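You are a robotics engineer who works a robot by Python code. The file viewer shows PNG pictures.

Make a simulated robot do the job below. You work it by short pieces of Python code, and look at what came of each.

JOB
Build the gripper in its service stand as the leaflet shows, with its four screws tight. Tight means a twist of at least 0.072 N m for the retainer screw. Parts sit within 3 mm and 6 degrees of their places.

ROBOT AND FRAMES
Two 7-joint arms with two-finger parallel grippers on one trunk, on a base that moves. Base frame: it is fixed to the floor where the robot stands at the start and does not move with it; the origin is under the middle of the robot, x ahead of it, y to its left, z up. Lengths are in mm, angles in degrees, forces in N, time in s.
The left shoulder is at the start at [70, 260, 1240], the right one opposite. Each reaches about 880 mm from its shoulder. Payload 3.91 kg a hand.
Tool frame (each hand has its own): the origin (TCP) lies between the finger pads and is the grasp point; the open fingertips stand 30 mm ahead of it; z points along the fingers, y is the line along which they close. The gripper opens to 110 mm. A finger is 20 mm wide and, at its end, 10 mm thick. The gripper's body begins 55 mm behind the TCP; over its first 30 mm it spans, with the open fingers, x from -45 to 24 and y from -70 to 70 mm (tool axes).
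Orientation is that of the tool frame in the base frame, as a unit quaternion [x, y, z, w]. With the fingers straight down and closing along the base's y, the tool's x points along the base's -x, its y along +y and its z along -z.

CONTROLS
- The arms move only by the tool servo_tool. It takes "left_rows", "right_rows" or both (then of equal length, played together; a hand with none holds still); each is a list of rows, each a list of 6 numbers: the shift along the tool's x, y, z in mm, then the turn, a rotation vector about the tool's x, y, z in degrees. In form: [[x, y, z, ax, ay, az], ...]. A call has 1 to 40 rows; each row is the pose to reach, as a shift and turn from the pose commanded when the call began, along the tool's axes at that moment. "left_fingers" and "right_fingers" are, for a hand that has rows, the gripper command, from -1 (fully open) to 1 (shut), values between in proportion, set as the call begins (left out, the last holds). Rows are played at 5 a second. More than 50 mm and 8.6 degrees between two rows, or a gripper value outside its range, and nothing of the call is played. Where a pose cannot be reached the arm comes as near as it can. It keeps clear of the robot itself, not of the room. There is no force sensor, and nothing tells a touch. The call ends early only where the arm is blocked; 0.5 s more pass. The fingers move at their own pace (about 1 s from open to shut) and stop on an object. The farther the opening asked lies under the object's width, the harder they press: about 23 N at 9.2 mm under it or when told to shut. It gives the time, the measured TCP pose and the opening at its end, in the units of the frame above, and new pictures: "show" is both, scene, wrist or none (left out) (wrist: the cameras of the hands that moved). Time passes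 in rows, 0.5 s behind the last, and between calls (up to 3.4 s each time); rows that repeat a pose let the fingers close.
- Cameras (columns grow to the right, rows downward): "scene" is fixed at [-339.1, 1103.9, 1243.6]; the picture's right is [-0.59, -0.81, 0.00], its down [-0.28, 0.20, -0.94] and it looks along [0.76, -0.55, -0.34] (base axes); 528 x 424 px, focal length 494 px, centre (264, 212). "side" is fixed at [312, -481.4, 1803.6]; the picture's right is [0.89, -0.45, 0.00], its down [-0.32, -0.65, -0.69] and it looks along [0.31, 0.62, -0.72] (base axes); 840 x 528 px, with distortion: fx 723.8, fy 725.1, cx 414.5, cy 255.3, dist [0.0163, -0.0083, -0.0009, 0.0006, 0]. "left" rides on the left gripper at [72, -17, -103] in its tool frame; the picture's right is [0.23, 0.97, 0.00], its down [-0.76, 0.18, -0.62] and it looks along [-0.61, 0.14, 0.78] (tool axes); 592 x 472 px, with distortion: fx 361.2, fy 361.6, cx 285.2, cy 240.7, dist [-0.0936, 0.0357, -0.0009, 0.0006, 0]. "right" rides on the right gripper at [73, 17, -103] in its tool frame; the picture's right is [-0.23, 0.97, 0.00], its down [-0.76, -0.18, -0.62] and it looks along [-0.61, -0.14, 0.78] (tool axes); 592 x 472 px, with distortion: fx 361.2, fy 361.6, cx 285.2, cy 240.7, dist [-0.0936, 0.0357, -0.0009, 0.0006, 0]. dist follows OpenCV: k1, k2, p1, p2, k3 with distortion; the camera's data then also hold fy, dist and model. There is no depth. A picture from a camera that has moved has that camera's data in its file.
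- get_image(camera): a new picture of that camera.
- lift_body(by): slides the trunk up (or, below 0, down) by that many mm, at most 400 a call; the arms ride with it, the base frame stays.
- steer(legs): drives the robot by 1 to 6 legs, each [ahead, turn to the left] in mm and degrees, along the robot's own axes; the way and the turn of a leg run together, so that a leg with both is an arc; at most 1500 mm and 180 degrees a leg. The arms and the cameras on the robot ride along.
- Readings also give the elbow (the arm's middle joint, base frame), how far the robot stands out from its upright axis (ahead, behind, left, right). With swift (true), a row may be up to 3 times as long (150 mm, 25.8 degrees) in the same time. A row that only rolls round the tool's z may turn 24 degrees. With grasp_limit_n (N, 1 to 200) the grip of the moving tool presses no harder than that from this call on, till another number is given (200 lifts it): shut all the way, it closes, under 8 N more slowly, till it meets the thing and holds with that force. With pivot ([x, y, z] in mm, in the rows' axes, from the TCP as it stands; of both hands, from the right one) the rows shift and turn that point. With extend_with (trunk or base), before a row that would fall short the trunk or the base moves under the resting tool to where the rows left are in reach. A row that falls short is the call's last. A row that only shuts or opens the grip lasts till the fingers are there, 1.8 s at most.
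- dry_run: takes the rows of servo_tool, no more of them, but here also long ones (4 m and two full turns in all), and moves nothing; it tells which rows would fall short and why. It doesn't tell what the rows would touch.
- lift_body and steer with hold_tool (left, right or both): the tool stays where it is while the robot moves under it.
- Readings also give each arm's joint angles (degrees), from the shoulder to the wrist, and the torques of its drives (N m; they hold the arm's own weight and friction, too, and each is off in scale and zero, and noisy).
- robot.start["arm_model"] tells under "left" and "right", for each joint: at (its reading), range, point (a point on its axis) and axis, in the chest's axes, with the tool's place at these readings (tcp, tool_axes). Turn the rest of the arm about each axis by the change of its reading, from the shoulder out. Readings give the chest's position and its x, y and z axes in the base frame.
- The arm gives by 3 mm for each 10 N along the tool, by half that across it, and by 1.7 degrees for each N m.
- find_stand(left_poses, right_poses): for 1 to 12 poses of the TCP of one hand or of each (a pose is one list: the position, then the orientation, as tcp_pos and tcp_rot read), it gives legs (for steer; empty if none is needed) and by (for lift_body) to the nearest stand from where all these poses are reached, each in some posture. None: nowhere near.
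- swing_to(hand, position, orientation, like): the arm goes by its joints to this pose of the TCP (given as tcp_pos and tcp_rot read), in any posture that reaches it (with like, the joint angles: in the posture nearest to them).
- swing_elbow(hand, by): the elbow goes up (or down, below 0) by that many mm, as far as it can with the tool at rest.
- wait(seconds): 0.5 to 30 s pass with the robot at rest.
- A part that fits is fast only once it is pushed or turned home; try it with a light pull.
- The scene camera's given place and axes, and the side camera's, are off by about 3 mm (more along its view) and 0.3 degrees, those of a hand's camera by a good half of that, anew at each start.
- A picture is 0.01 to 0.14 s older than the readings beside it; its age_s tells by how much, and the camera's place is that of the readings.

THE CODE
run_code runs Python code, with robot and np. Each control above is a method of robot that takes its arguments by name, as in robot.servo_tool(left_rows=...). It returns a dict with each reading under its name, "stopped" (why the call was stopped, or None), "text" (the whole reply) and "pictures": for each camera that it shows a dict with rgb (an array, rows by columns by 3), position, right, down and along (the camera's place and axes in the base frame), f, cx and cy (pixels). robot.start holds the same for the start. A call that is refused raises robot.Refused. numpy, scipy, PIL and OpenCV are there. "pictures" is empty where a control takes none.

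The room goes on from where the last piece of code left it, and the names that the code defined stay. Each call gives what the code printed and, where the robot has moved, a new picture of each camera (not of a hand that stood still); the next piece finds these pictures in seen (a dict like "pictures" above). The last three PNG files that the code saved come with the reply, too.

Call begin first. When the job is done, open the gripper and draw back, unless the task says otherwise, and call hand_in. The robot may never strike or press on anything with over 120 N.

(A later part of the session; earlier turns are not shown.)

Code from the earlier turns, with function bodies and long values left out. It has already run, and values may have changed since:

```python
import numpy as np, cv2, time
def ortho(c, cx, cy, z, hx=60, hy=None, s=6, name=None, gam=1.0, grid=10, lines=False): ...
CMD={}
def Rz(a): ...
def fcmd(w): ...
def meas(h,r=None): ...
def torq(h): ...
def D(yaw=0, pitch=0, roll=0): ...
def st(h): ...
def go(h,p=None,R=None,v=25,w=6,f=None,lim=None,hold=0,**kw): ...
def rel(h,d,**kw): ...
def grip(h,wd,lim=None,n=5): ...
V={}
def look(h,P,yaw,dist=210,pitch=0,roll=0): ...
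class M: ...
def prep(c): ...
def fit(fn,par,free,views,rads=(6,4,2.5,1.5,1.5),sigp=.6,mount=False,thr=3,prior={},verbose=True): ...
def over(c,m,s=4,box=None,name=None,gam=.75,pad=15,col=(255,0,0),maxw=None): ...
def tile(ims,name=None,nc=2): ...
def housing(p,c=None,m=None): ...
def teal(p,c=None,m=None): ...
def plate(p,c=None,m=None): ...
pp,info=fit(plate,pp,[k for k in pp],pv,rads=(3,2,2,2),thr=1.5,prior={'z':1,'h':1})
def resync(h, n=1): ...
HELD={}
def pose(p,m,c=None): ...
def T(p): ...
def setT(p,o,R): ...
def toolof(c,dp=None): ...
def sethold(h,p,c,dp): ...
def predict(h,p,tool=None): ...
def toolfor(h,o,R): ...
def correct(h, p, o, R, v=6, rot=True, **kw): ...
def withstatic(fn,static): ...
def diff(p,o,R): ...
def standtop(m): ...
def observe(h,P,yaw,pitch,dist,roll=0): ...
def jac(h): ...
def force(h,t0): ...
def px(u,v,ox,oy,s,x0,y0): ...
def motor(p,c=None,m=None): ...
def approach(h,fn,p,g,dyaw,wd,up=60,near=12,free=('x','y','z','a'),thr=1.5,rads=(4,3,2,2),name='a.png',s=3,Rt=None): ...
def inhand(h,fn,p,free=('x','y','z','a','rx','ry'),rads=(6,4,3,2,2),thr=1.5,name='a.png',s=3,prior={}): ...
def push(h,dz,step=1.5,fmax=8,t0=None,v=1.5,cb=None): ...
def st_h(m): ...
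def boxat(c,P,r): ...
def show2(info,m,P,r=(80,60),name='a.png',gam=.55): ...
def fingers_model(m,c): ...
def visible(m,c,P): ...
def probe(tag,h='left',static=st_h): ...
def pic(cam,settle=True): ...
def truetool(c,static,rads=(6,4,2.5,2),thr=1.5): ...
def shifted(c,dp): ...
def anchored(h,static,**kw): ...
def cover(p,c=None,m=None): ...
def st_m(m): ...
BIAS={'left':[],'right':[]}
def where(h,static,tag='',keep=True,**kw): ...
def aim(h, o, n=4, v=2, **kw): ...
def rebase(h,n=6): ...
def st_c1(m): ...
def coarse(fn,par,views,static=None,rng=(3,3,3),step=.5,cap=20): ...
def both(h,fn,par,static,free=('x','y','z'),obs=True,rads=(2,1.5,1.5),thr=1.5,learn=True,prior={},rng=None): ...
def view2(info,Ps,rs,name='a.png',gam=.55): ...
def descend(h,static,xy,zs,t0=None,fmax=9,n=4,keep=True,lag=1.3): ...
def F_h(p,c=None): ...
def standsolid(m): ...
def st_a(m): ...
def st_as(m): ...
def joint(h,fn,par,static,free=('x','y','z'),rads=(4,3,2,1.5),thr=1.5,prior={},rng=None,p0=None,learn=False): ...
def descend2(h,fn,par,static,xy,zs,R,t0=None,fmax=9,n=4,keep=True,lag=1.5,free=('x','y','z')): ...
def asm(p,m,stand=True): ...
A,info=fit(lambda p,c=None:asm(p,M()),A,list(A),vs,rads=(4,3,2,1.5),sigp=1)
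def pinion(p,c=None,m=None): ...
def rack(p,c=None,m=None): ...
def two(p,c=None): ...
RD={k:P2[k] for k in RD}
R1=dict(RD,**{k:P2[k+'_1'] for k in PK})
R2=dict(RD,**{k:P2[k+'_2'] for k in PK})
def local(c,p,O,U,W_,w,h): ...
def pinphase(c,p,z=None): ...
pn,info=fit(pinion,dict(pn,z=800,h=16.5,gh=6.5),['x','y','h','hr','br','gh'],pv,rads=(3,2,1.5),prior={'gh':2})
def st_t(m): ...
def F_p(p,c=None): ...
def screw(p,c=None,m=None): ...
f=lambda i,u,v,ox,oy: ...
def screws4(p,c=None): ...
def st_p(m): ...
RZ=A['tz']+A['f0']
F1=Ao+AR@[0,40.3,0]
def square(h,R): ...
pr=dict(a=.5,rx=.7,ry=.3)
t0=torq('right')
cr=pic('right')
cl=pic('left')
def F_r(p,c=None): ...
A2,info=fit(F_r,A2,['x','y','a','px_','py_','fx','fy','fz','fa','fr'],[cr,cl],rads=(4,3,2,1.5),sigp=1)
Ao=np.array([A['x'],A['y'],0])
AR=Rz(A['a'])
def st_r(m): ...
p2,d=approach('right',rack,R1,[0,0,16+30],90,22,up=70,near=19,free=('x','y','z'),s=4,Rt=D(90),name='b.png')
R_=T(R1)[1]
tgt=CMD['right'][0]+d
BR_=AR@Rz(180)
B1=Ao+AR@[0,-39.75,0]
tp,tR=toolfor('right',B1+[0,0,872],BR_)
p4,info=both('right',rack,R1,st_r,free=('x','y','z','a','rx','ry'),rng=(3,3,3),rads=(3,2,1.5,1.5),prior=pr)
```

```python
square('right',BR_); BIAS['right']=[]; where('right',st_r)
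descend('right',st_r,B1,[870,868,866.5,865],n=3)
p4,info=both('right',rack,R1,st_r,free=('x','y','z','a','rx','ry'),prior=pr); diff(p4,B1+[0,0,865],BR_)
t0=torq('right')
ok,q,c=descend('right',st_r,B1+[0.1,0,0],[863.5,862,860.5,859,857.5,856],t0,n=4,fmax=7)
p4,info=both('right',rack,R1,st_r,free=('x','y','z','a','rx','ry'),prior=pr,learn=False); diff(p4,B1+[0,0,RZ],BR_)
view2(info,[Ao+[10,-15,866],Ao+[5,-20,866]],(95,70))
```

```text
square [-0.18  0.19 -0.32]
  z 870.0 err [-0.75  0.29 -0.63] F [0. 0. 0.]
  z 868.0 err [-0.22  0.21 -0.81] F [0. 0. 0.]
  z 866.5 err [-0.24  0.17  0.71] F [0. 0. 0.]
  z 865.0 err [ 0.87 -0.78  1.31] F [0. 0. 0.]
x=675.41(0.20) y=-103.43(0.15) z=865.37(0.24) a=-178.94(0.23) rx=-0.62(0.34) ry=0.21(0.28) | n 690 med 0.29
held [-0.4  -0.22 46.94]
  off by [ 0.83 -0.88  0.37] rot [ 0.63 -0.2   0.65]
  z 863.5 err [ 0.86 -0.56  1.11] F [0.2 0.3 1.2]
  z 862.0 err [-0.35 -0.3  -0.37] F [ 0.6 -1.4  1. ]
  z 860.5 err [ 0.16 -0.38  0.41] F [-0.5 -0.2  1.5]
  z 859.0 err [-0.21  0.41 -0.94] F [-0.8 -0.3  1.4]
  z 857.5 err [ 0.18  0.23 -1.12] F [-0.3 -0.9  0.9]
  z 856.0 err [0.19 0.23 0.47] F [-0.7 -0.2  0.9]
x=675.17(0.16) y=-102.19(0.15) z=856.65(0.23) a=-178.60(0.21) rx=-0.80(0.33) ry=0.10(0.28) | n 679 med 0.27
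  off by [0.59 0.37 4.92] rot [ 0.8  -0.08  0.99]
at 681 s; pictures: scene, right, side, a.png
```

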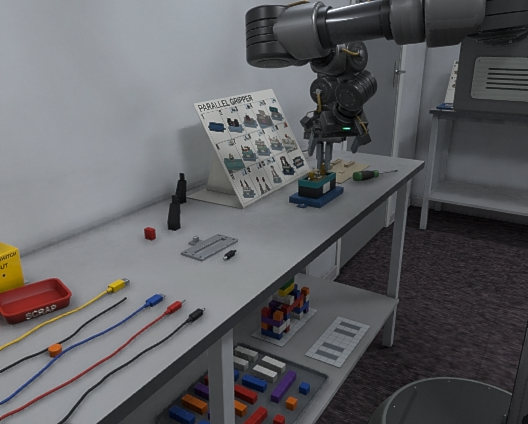

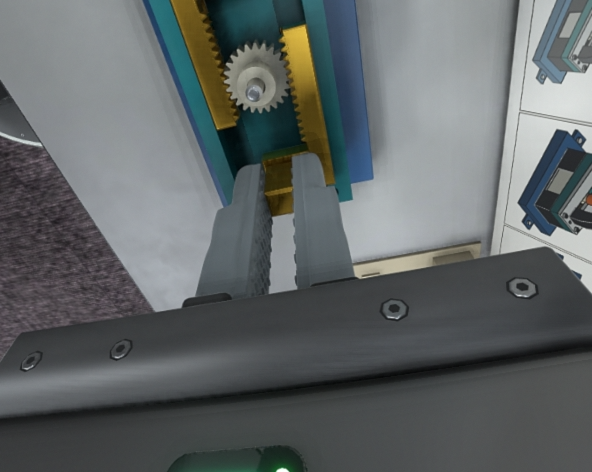

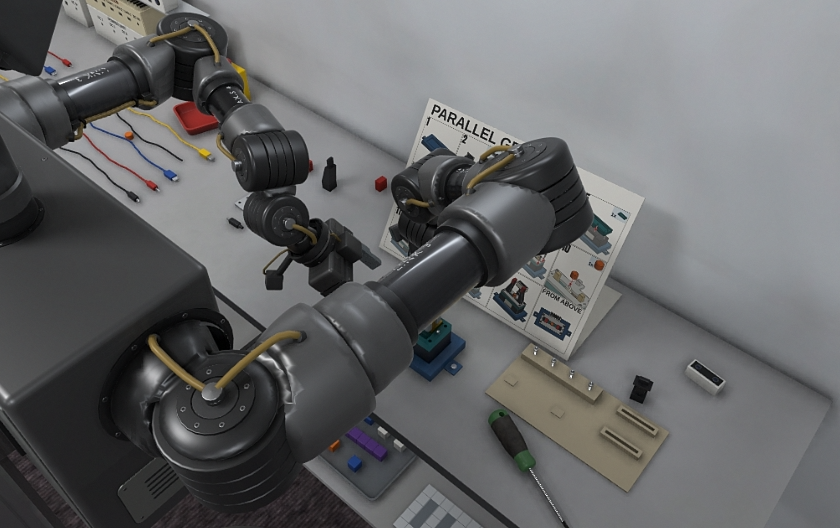

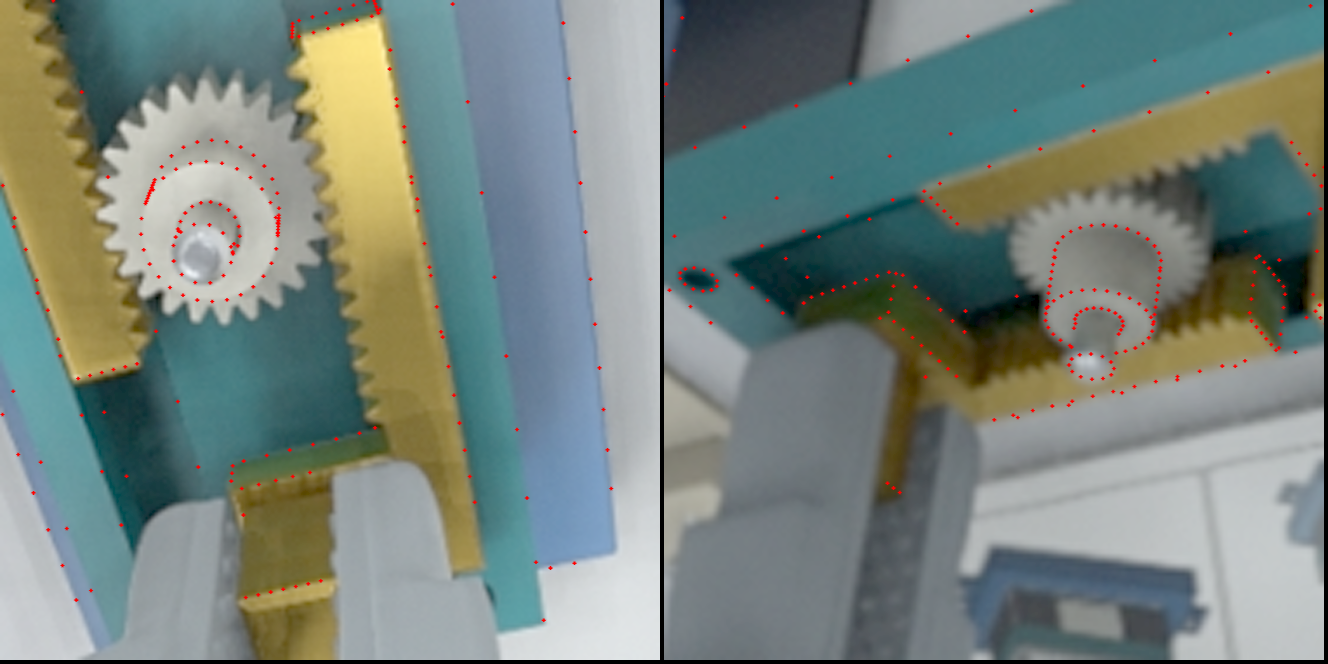

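```python
ok,q,c=descend('right',st_r,B1,[854,852.5,851,849.8],t0,n=4,fmax=9,keep=False,lag=1.2)
aim('right',B1+[0,0,852]); grip('right',20); rel('right',[0,0,50],v=8); rebase('right')
go('left',[650,150,990],D(-90,10))
go('right',[674,-70,960],f=-1)
vs=[look('right',Ao+[0,0,866],y,d,p_) for y,d,p_ in[(250,200,0),(180,190,10),(100,200,0)]]
A2.update(bx=0,by=-39.75,bz=RZ,ba=0,br=0)
A2,info=fit(F_r,A2,['x','y','a','mx_','my_','px_','py_','fx','fy','fz','fa','fr','bx','by','bz','ba','br'],vs,rads=(4,3,2,1.5),sigp=1)
A.update({k:A2[k] for k in A}); Ao=np.array([A['x'],A['y'],0]); AR=Rz(A['a'])
tile([over(c,F_r(A2),2.6,gam=.7) for c in info['cams']]+[ortho(info['cams'][2],A['x'],A['y'],862,32,64,5.5,grid=0)],'a.png');
```

```text
z 854.0 err [ 0.3   0.05 -0.  ] F [-1.3 -0.9  0.8]
  z 852.5 err [ 0.5   0.3  -0.55] F [-1.3 -0.4 -0.6]
  z 851.0 err [0.5  0.3  0.07] F [-1.  -0.3  2.7]
  z 849.8 err [0.52 0.33 1.3 ] F [-2.5 -0.9  5.5]
x=674.95(0.08) y=-62.99(0.13) a=0.53(0.05) mx_=-0.33(0.15) my_=0.24(0.16) px_=0.17(0.08) py_=0.33(0.08) fx=-0.34(0.14) fy=39.90(0.07) fz=851.62(0.18) fa=0.39(0.21) fr=0.63(0.29) bx=0.18(0.14) by=-39.82(0.08) bz=851.57(0.20) ba=0.54(0.18) br=-0.18(0.34) | n 1596 med 0.24
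at 701 s; pictures: scene, right, left, side, a.png
```

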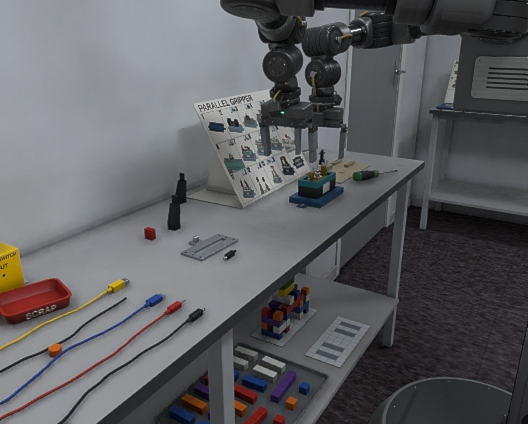

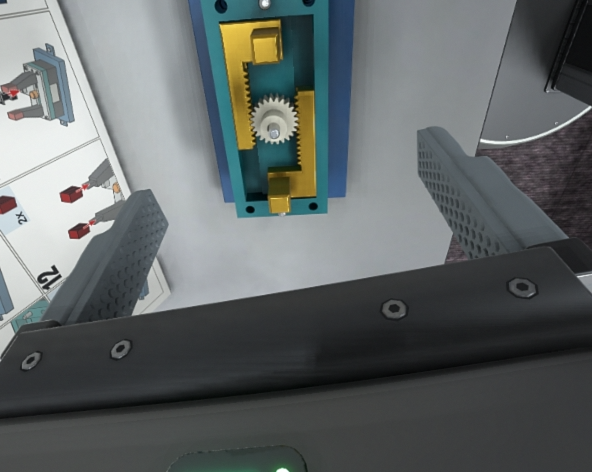

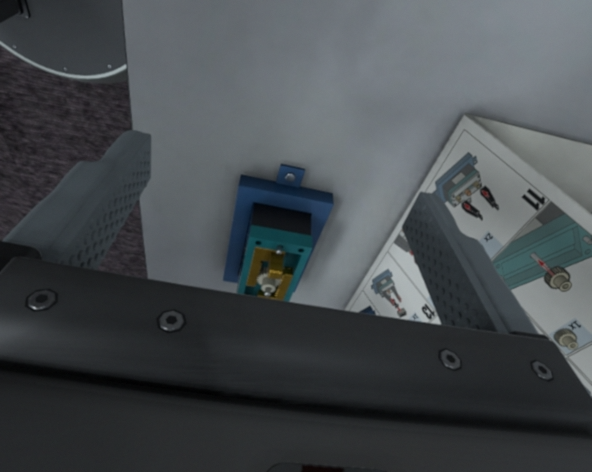

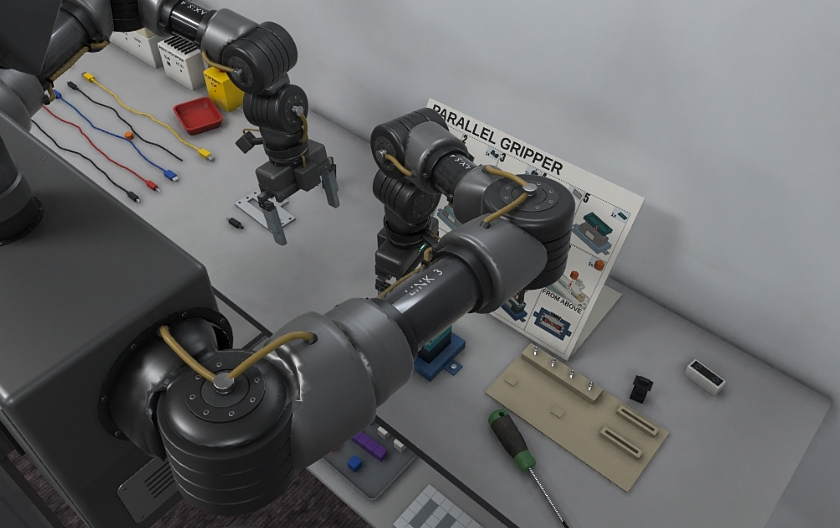

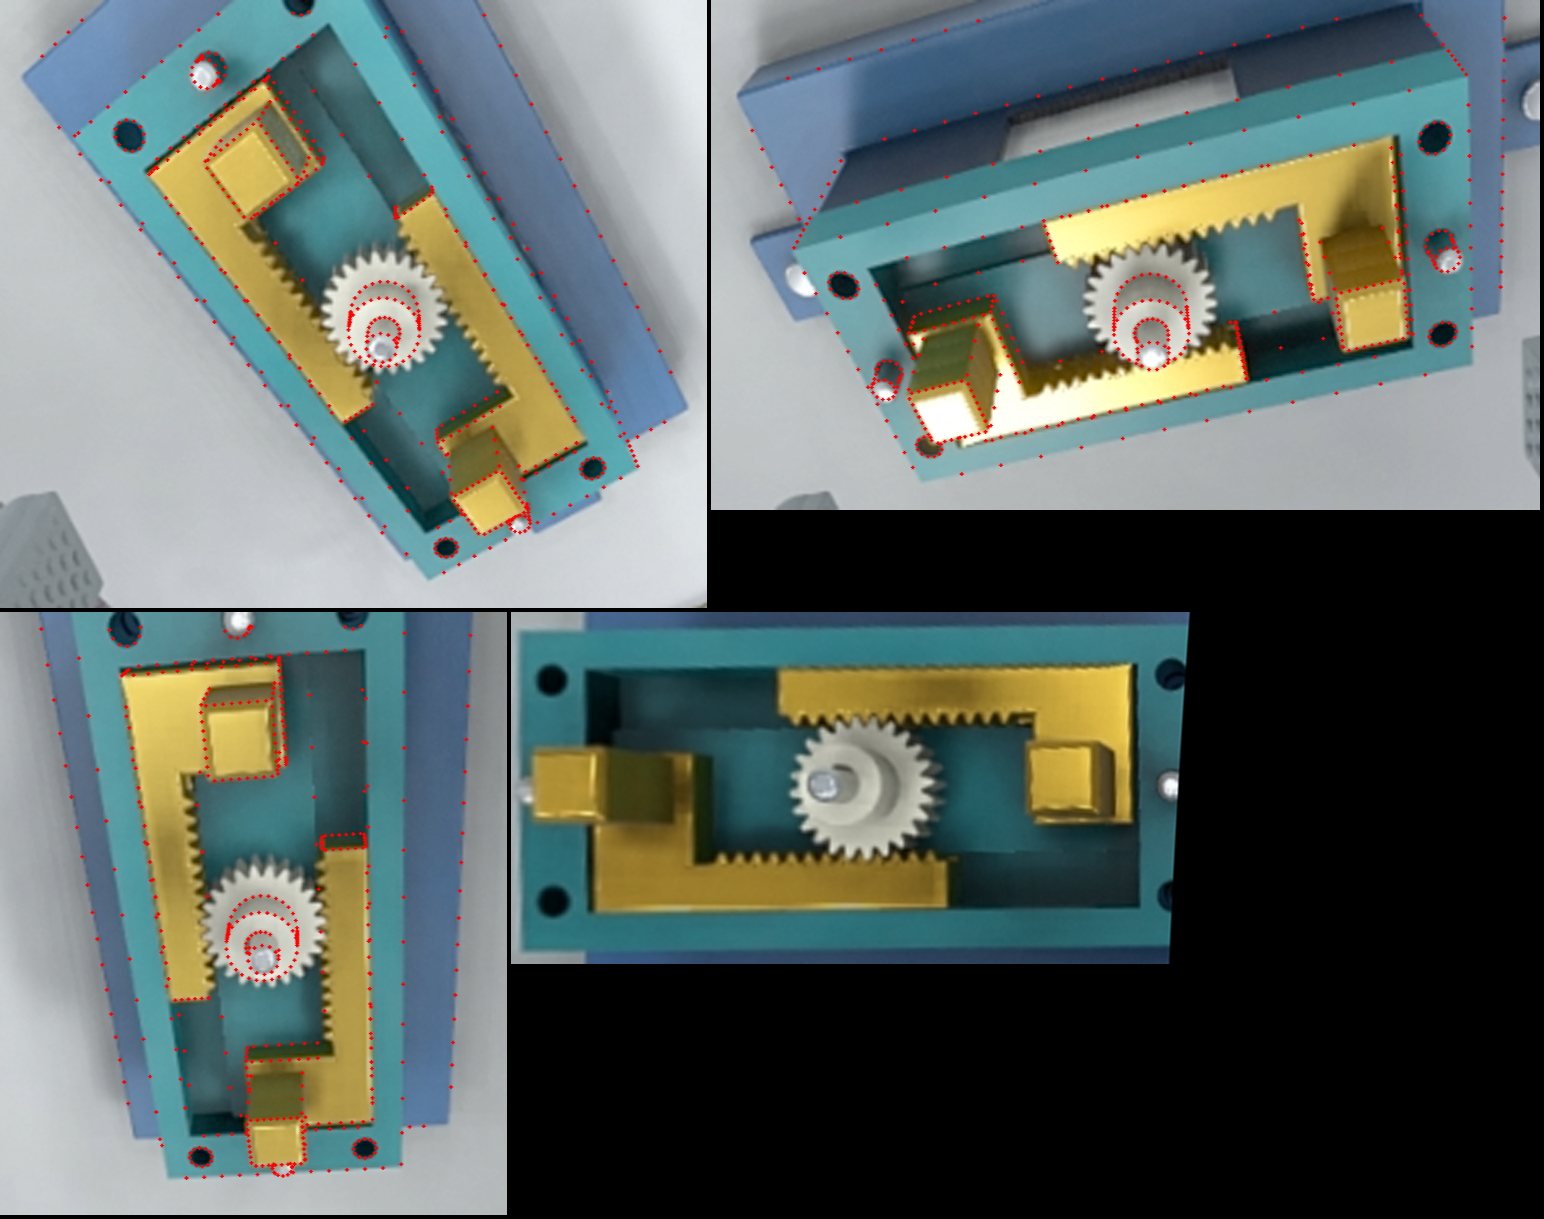

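```python
go('right',[620,-260,985],D(60,30))
pp.update(hx=29.1,hy=62.15,sx=20.07,sy=56.18,z=800,h=4.5,ix=7.6,iy=48,tx=52,ty=13,bx=41.2,bw=3.9,bl=5.9,bh=10.8,pr=2.7,sr=2.7)
pp,info=fit(plate,pp,['x','y','z','a','ix','iy','tx','ty','bx','bw','bl','bh'],[V['plate',6],V['plate',7]],rads=(3,2,2),thr=1.5)
go('left',[715,370,950],D(-90),f=fcmd(100),v=30)
p2,d=approach('left',plate,pp,[11.4,0,31],-90,100,up=50,near=12,free=('x','y','z','a'),s=2.5)
```

```text
x=718.34(0.43) y=371.55(0.43) z=800.86(0.47) a=-2.23(0.07) ix=7.69(0.11) iy=48.04(0.10) tx=51.96(0.28) ty=12.95(0.14) bx=40.97(0.23) bw=3.79(0.17) bl=5.50(0.13) bh=9.25(0.40) | n 465 med 0.25
left p [728.1 371.8 844.3] ypr [-92.   -0.3   0.2] w 99.9 | err [-1.6  0.7  0.4] [ 0.3 -0.2  0.2] q [  84.   35. -121.   73.  -55.    4.   38.] stop None
x=718.46(0.60) y=373.97(0.60) z=800.76(0.34) a=-2.21(0.06) | n 270 med 0.24
to go [  1.33  -0.17 -12.  ]
at 710 s; pictures: scene, right, left, side, a.png
```

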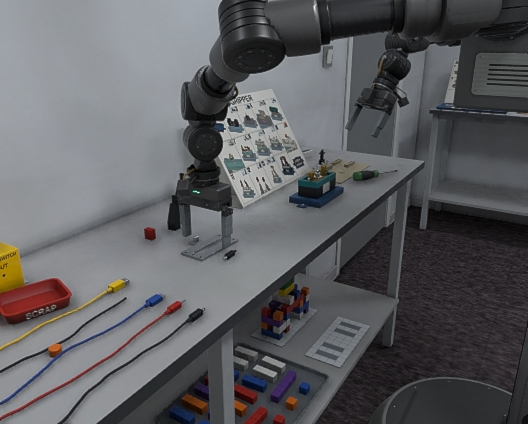

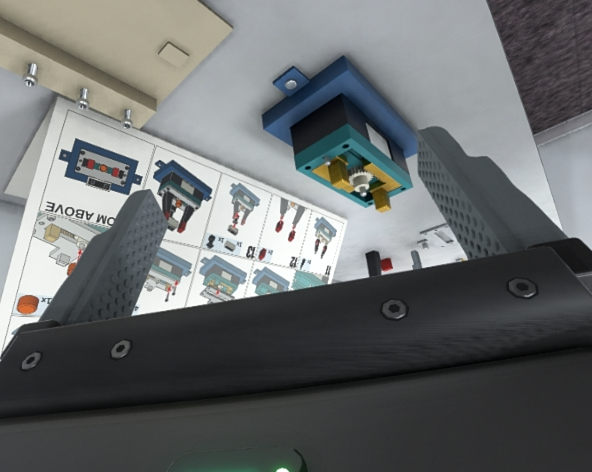

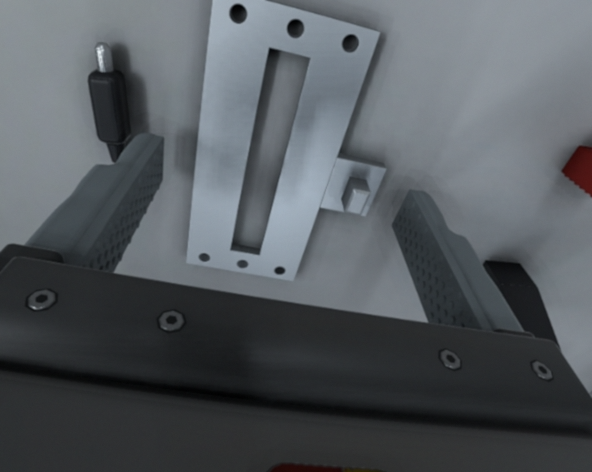

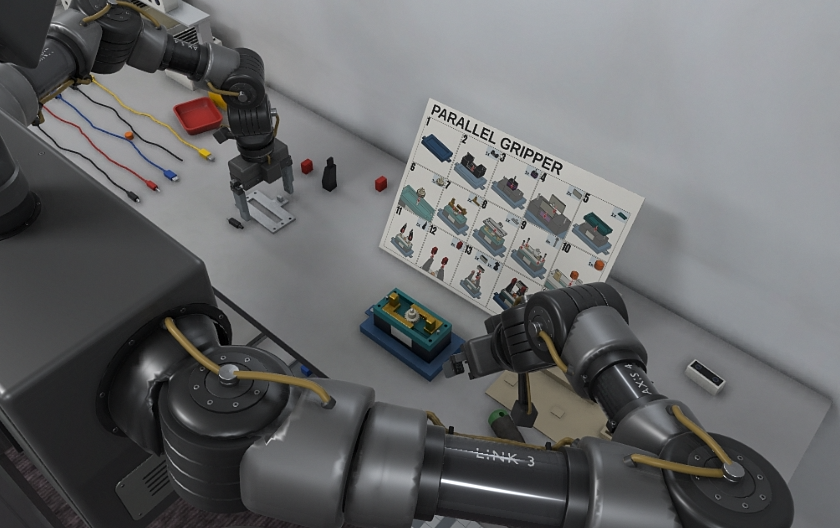

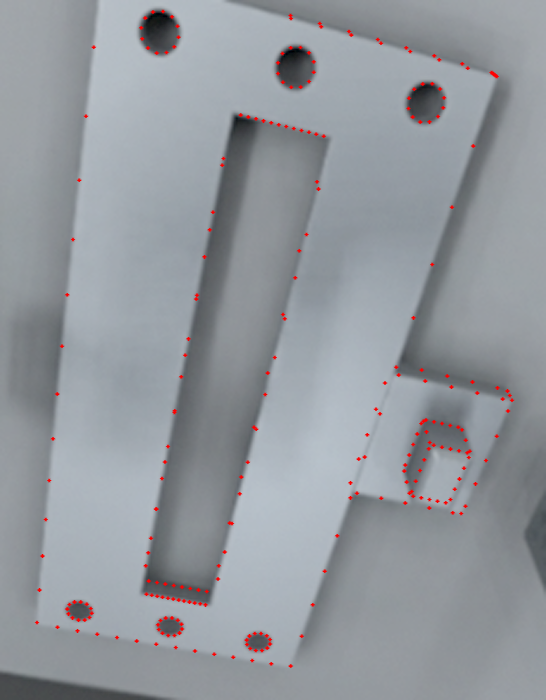

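```python
grip('left',92); rel('left',d+[0,0,3],v=4); t0=push('left',7,1.2,fmax=3.0)
```

```text
cmd dz -1.2 meas dz 0.6 xy [728.7 372.3] F [-0.8 -0.5  1.5]
   cmd dz -2.3 meas dz -2.8 xy [730.3 372.3] F [-1.   0.3  2. ]
   cmd dz -3.5 meas dz -3.1 xy [731.4 373.1] F [-0.5 -0.2  1.5]
   cmd dz -4.7 meas dz -4.3 xy [729.4 372. ] F [-1.2  0.2  1.9]
   cmd dz -5.8 meas dz -4.3 xy [729.5 372. ] F [-0.3  0.1  1.1]
   cmd dz -7.0 meas dz -5.3 xy [730.7 371.8] F [-1.   1.1  4.7]
at 715 s; pictures: scene, left, side
```

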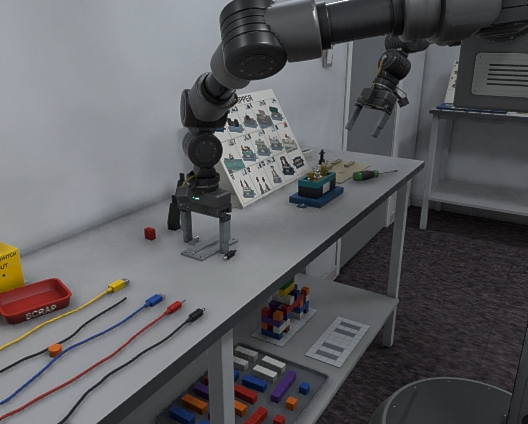

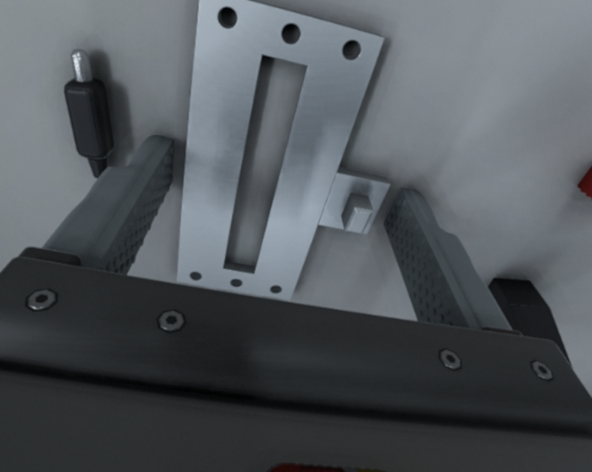

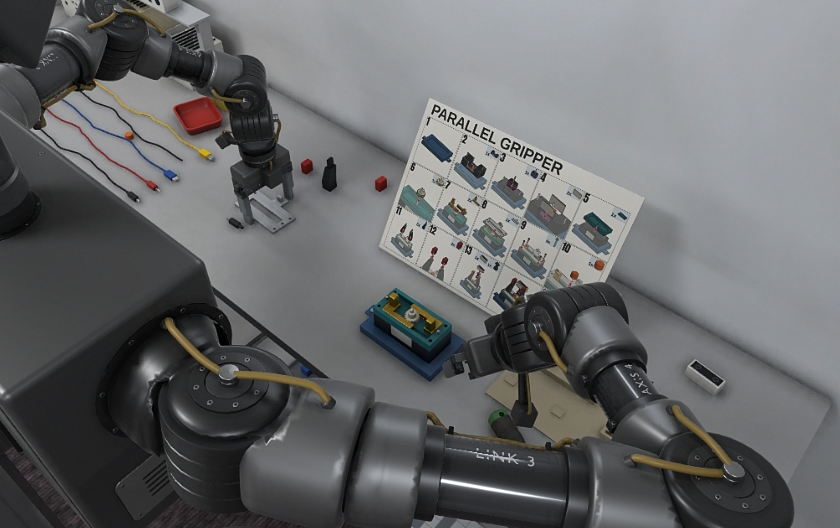

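```python
c=pic('left'); p2,info=fit(plate,p2,['x','y','z'],[c],rads=(4,3,2),sigp=.01); print('tcp above plate top',c['tool'][0][2]-p2['z']-p2['h'],c['tool'][0],meas('left')[0])
rel('left',[0,0,1.7],v=2); grip('left',0); st('left')
c=pic('left'); p2,info=fit(plate,p2,['x','y','z','a'],[c],rads=(5,3,2),sigp=.01); sethold('left',p2,c,0)
rel('left',[0,0,15],v=4); st('left')
p3=inhand('left',plate,predict('left',p2,pic('left')['tool']),rads=(4,3,2,2),s=2.5)
```

```text
x=717.95(0.05) y=372.28(0.06) z=802.03(0.14) | n 232 med 0.36
tcp above plate top 24.15133523563759 [729.91673004 371.99063545 830.67699232] [730.80957011 371.76096114 830.        ]
left p [730.8 372.2 830.5] ypr [-92.1  -0.2   0. ] w 80.5 | err [-0.3  1.3  0.9] [ 0.2 -0.   0.1] q [  82.   34. -121.   70.  -54.    5.   37.] stop None
x=720.37(0.05) y=372.30(0.06) z=802.20(0.14) a=-2.15(0.07) | n 227 med 0.32
held [  0.04 -11.37  28.99]
left p [730.6 371.6 844.1] ypr [-92.1  -0.2   0. ] w 80.5 | err [-0.4  0.7 -0.5] [ 0.2 -0.   0.1] q [  84.   34. -120.   72.  -56.    5.   38.] stop None
x=720.39(0.05) y=373.73(0.08) z=816.33(0.22) a=-2.19(0.07) rx=0.20(0.21) ry=0.05(0.37) | n 229 med 0.43
held [ -0.03 -11.37  29.  ]
at 721 s; pictures: scene, left, side, a.png
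```

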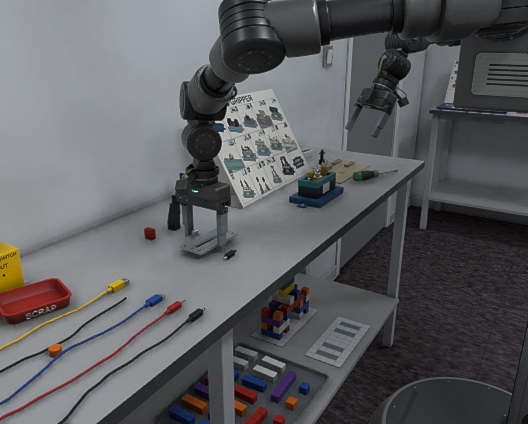

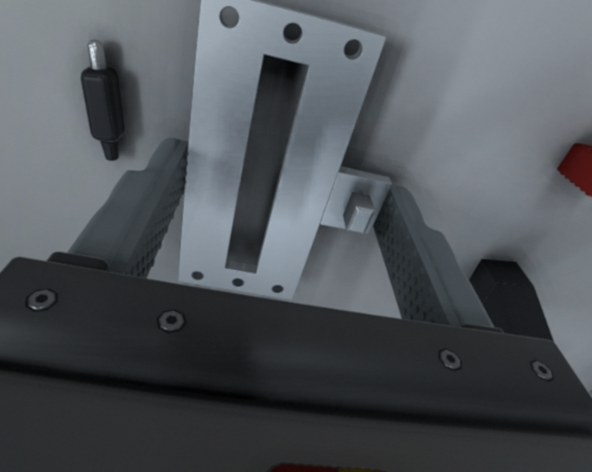

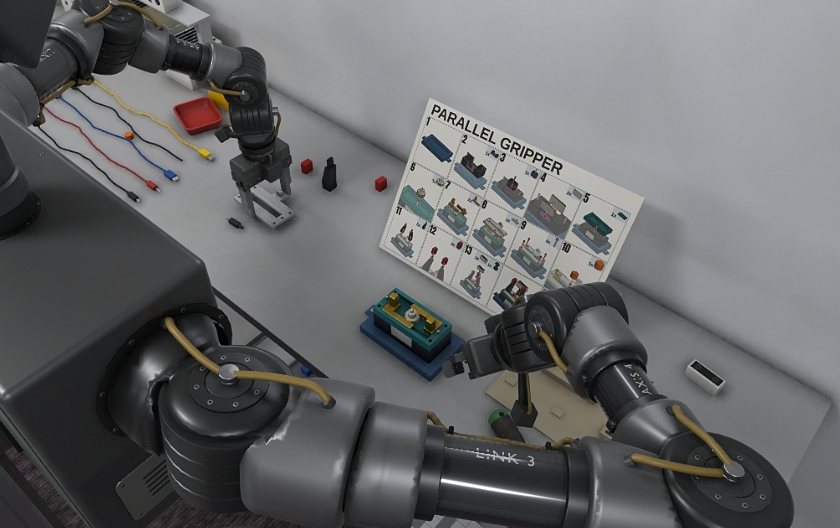

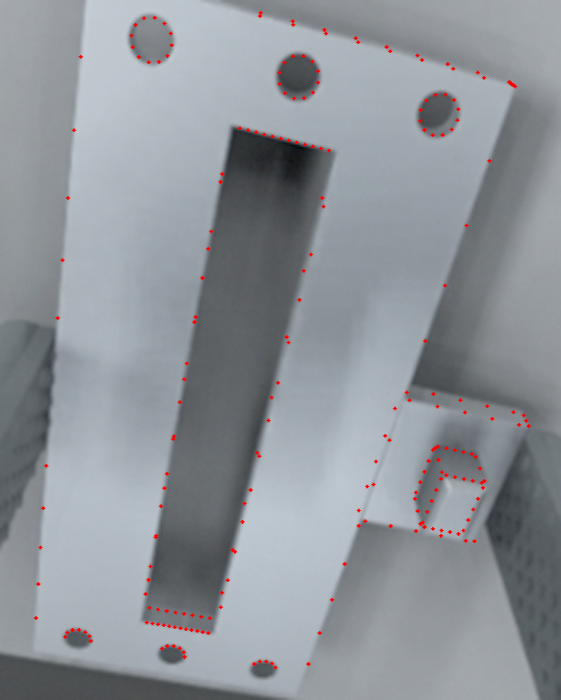

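```python
rel('left',[0,0,95],v=12)
tp,tR=toolfor('left',Ao+[0,0,910],AR); go('left',tp,tR,v=18)
tp,tR=toolfor('left',Ao+[0,0,890],AR); go('left',tp,tR,v=8); st('left')
observe('right',Ao+[0,-20,875],52,45,235); cA=pic('right')
observe('right',Ao+[0,-25,875],115,38,230); cC=pic('right'); c1=pic('left')
F_=withstatic(plate,st_r)
p0=predict('left',pp,c1['tool']); p0=coarse(plate,p0,[cA,cC],st_r)
p5,info5=fit(F_,p0,['x','y','z','a','rx','ry','h','hx','hy','ix','iy','bh','bx','bw','bl','tx'],[cA,cC],rads=(4,3,2,1.5),sigp=1); diff(p5,Ao+[0,0,890],AR); print(info5['dp'])
tile([over(c,F_(p5),3,box=boxat(c,Ao+[0,-10,878],110),gam=.7) for c in info5['cams']],'a.png');
```

```text
left p [683.6 -62.2 919.4] ypr [-89.4   0.    0.2] w 80.5 | err [-2.7  0.7  0.4] [-0.1 -0.1 -0. ] q [  86.  -14. -109.   61.  -72.    5.   76.] stop None
right p [ 614.7 -148.8  953.8] ypr [52.2 45.  -0. ] w 109.9 | err [-1.3 -1.1  1.4] [ 0.  -0.1  0.2] q [ 64.  52. -93. 128. -29. -34.  84.] stop None
right p [ 699.9 -156.   962. ] ypr [115.3  37.9  -0.2] w 109.9 | err [-0.4  0.7  2.2] [-0.  -0.2  0.1] q [  85.   32. -104.   81.  -55.   32.   29.] stop None
  coarse [2.  0.5 0. ]
x=673.97(0.09) y=-62.45(0.17) z=888.99(0.16) a=0.44(0.08) rx=-0.17(0.08) ry=-0.17(0.14) h=5.80(0.13) hx=29.20(0.11) hy=62.23(0.17) ix=7.55(0.14) iy=48.03(0.24) bh=10.90(0.23) bx=41.24(0.19) bw=4.04(0.17) bl=5.76(0.33) tx=52.19(0.32) | n 1095 med 0.22
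  off by [-0.98  0.54 -1.01] rot [-0.17 -0.17 -0.09]
[[-0.83845436 -1.02062071 -0.68654448]
 [-0.76192896 -0.420229   -1.07819131]]
at 737 s; pictures: scene, right, left, side, a.png
```

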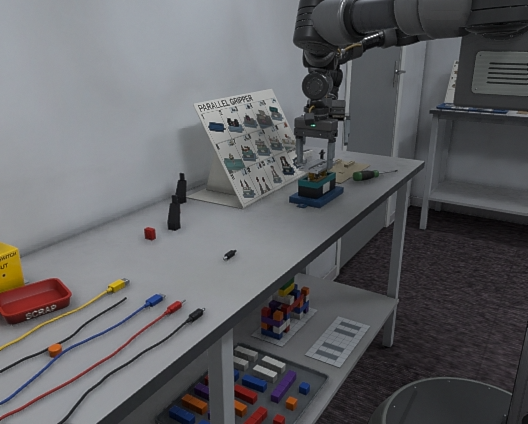

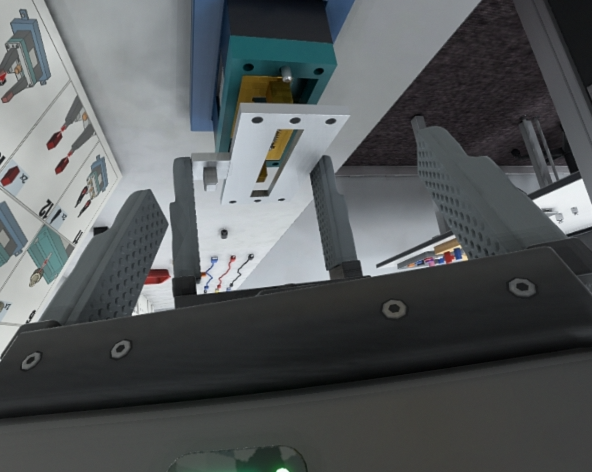

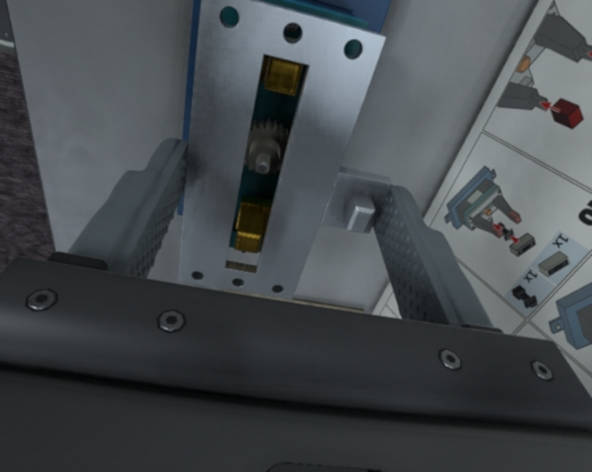

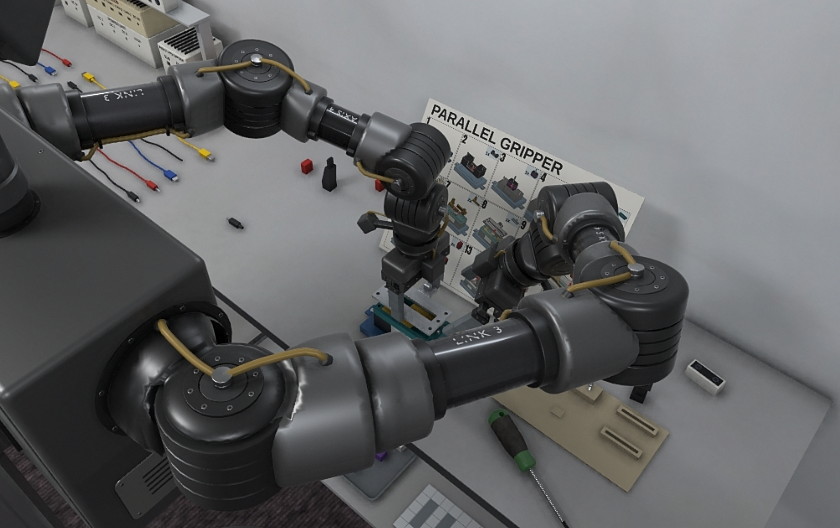

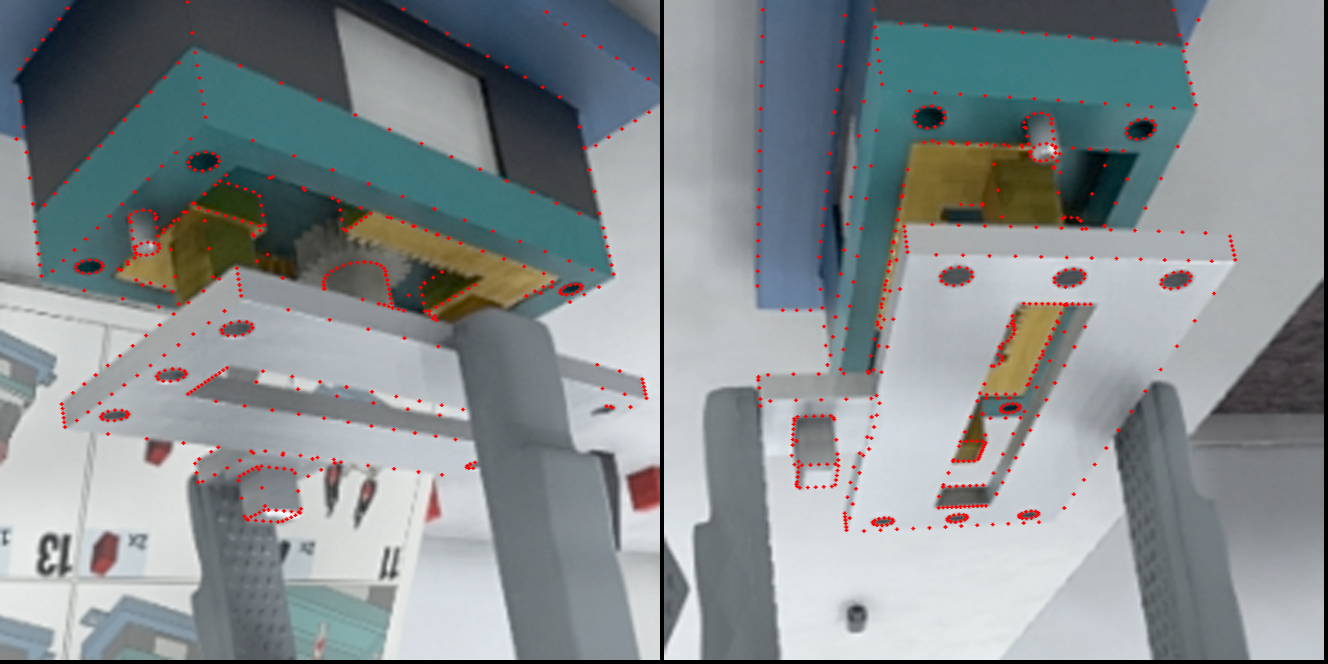

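```python
pp.update({k:p5[k] for k in('h','hx','hy','ix','iy','bh','bx','bw','bl','tx')})
p6,info6=fit(plate,dict(p5),['x','y','z'],[c1],rads=(5,3,2,1.5),sigp=.01)
HELD['left']=(c1['tool'][1].T@(T(p6)[0]-c1['tool'][0]),c1['tool'][1].T@T(p5)[1]); print(HELD['left'][0])
BIAS['left']=[T(p5)[0]-CMD['left'][1]@HELD['left'][0]-CMD['left'][0]]
t0=torq('left'); Pc=Ao+AR@[0.05,0.05,0]
ok,p4,info=descend2('left',plate,pp,st_r,Pc,[887,885,883,880,877,874.5],AR,t0,free=('x','y','z','a'),n=5)
view2(info,[Ao+[0,20,880],Ao+[0,-10,872]],(130,100))
```

```text
x=672.74(0.06) y=-62.21(0.07) z=889.08(0.16) | n 210 med 0.31
[ -0.09844482 -11.39374103  30.61157626]
  z 887.0 err [ 2.06 -0.06 -0.5 ] yaw -0.13 F [0.2 0.8 0.2]
  z 885.0 err [ 1.24 -0.16  0.36] yaw -0.12 F [-0.   0.5  0.6]
  z 883.0 err [-0.25  0.1   0.12] yaw -0.12 F [-0.6  0.1  0.8]
  z 880.0 err [-0.17  0.38 -0.45] yaw -0.12 F [0.5 0.6 0.1]
  z 877.0 err [ 0.13  0.72 -0.17] yaw -0.03 F [0.  0.9 1.3]
  z 874.5 err [0.68 0.39 0.68] yaw -0.12 F [0.1 0.7 0.8]
at 750 s; pictures: scene, left, side, a.png
```

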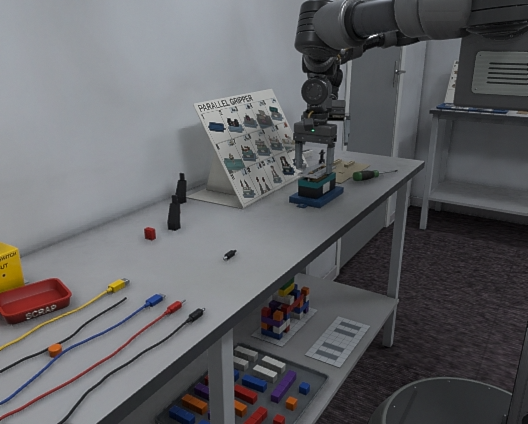

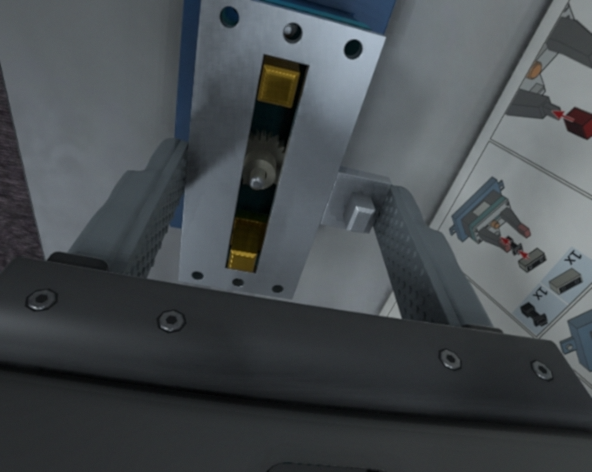

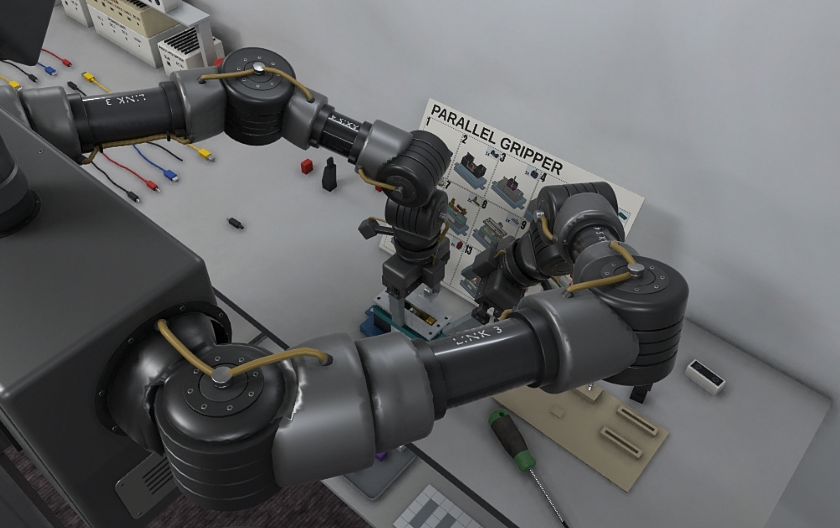

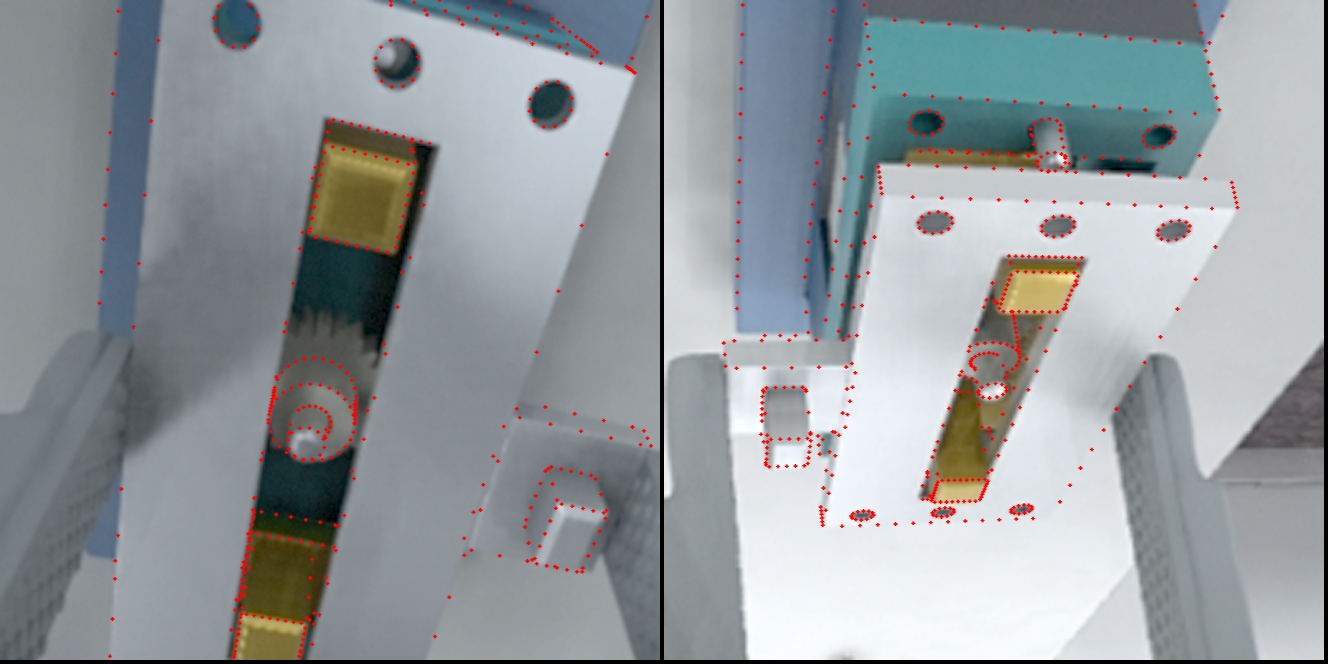

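```python
ok,p4,info=descend2('left',plate,pp,st_r,Pc,[873,871.5,870,868.5,866.5,864],AR,t0,free=('x','y','z','a'),n=5,fmax=5)
if ok: push('left',4.5,1.5,fmax=6,t0=t0); p4,info=joint('left',plate,pp,st_r,free=('x','y','z'),p0=dict(p4,z=862.5)); diff(p4,Pc+[0,0,862.5],AR)
view2(info,[Ao+[0,20,870],Ao+[0,-10,868]],(130,100))
```

```text
z 873.0 err [ 0.41 -0.41  0.17] yaw -0.12 F [-0.   0.3 -0.6]
  z 871.5 err [-0.66  1.97 -1.27] yaw -0.08 F [0.2 1.  0.3]
  z 870.0 err [-0.49 -0.44 -0.02] yaw -0.14 F [-0.2  0.4  0.6]
  z 868.5 err [-0.8   0.03 -0.1 ] yaw -0.05 F [-0.1 -0.2  0.9]
  z 866.5 err [-0.13 -0.88  0.32] yaw -0.10 F [-0.1  0.7  0.1]
  z 864.0 err [-0.03 -0.86  0.38] yaw -0.07 F [-0.1  0.8  0.1]
   cmd dz -1.5 meas dz -1.1 xy [686.  -63.7] F [-2.1  0.2  1.6]
   cmd dz -3.0 meas dz -1.6 xy [685.9 -63.5] F [ 0.3 -0.8  2.8]
   cmd dz -4.5 meas dz -1.6 xy [685.8 -63.4] F [0.7 1.9 8.1]
x=674.89(0.06) y=-63.42(0.07) z=862.51(0.10) | n 919 med 0.32
  off by [-0.12 -0.48  0.01] rot [-0.22 -0.24 -0.07]
at 765 s; pictures: scene, left, side, a.png
```

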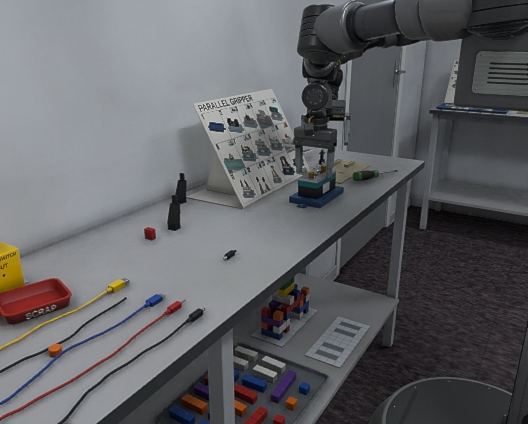

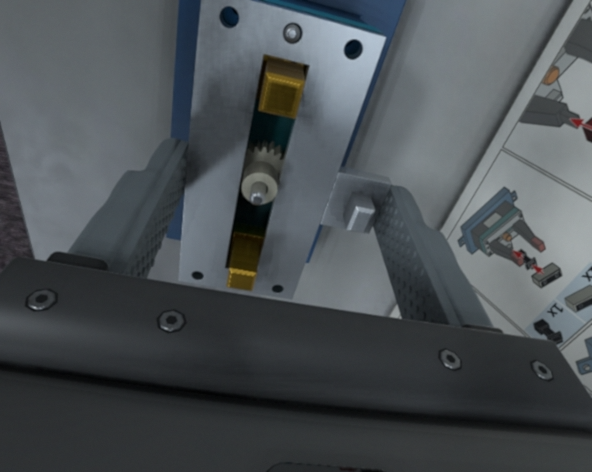

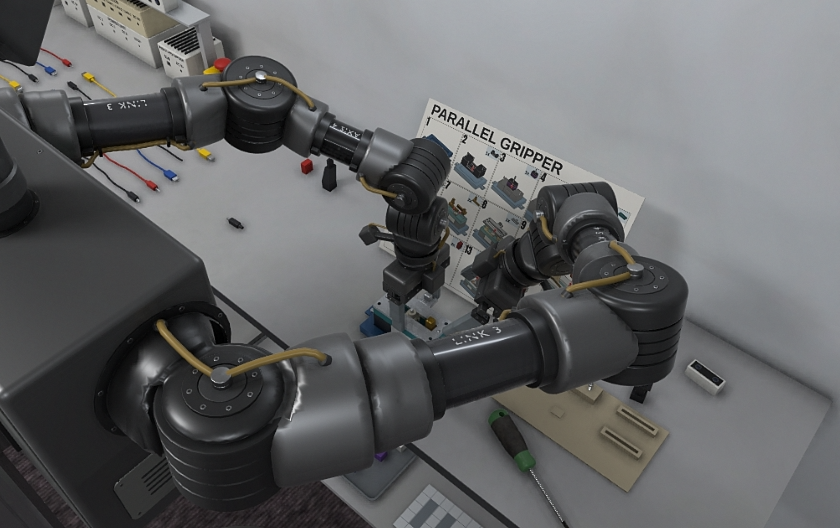

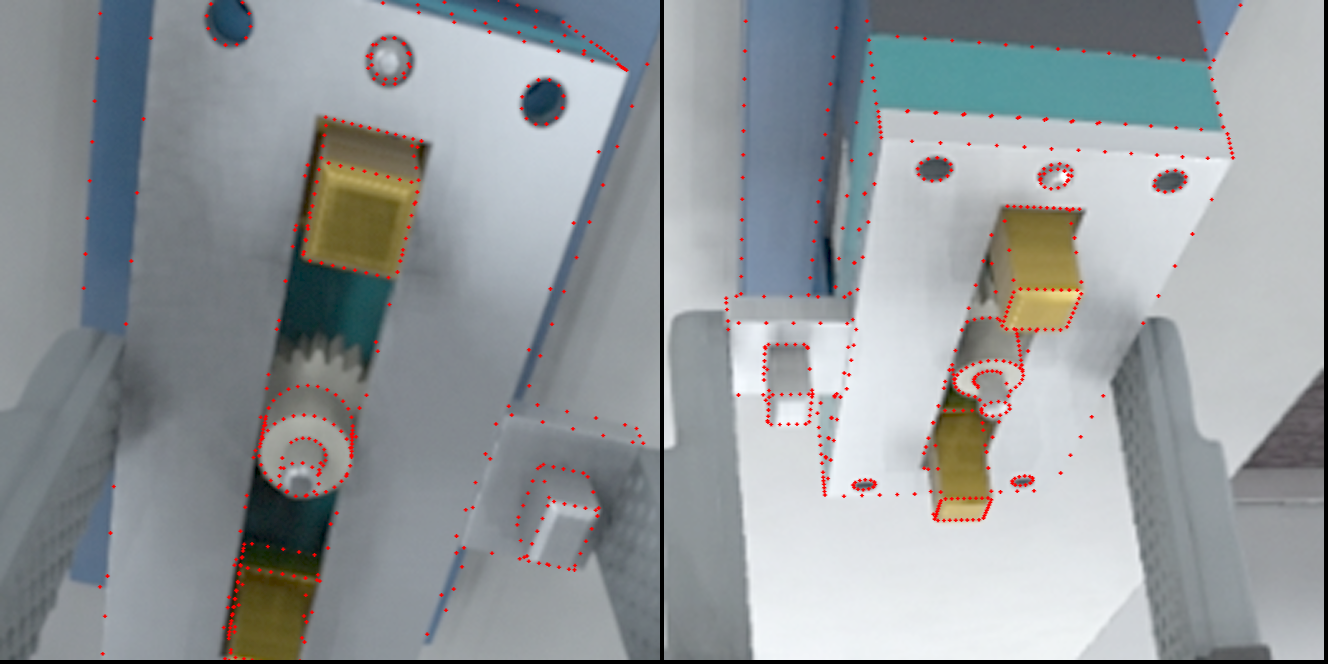

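```python
rel('left',[0,0,3.5],v=2); grip('left',96); rel('left',[0,0,80],v=12); rebase('left')
go('left',[650,150,990],D(-90,10),f=-1)
go('right',[680,-100,980],D(110,10))
vs=[look('right',Ao+[0,0,870],y,d,p_) for y,d,p_ in[(100,205,0),(180,195,10),(250,205,0)]]
def top(p,c=None,m=None,stand=True):
    m=m or M()
    if stand: standtop(m)
    else: standsolid(m)
    o=np.array([p['x'],p['y'],0]); R=Rz(p['a']); m.at(o,R); a,b=29.1,62.15
    m.solid(-a,a,-b,b,809,p['z']-.3); m.rect(-a,a,-b,b,847.5,12)
    for s in(1,-1):
        for t in(1,-1): m.line([s*a,t*b,818],[s*a,t*b,862],8)
    q=dict(pp,x=p['x'],y=p['y'],z=p['z'],a=p['a'],rx=0,ry=0,sr=p['sr'],sx=p['sx'],sy=p['sy']); plate(q,None,m); m.at(o,R)
    for k in 'fb':
        if not p.get('nopost'+k): m.box(p[k+'x']-5.9,p[k+'x']+5.9,p[k+'y']-5.9,p[k+'y']+5.9,868.4,p['pz'],6,bottom=False)
    if not p.get('nohub'): m.cyl(p['px_'],p['py_'],7.1,866,872.3,bottom=False,ns=0); m.cyl(p['mx_'],p['my_'],2.95,872.3,879.2,bottom=False,n=12,ns=4)
    return m
B=dict(x=A['x'],y=A['y']-.4,a=A['a'],z=862.5,sr=2.75,sx=20.07,sy=56.18,fx=0,fy=40,bx=0,by=-39.7,pz=882.8,px_=0,py_=.5,mx_=0,my_=.5)
B,info=fit(top,B,list(B),vs,rads=(4,3,2,1.5),sigp=1)
tile([over(c,top(B),2.5,gam=.9) for c in info['cams']],'a.png');
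go('right',[740,-300,950],D(90),f=fcmd(20))
```

```text
x=674.58(0.11) y=-63.57(0.12) a=0.43(0.05) z=862.64(0.21) sr=2.81(0.06) sx=20.07(0.08) sy=56.20(0.08) fx=0.40(0.12) fy=40.92(0.12) bx=0.77(0.11) by=-39.01(0.11) pz=882.98(0.26) px_=0.68(0.13) py_=1.15(0.11) mx_=0.24(0.14) my_=1.08(0.14) | n 1145 med 0.21
at 788 s; pictures: scene, right, left, side, a.png
```

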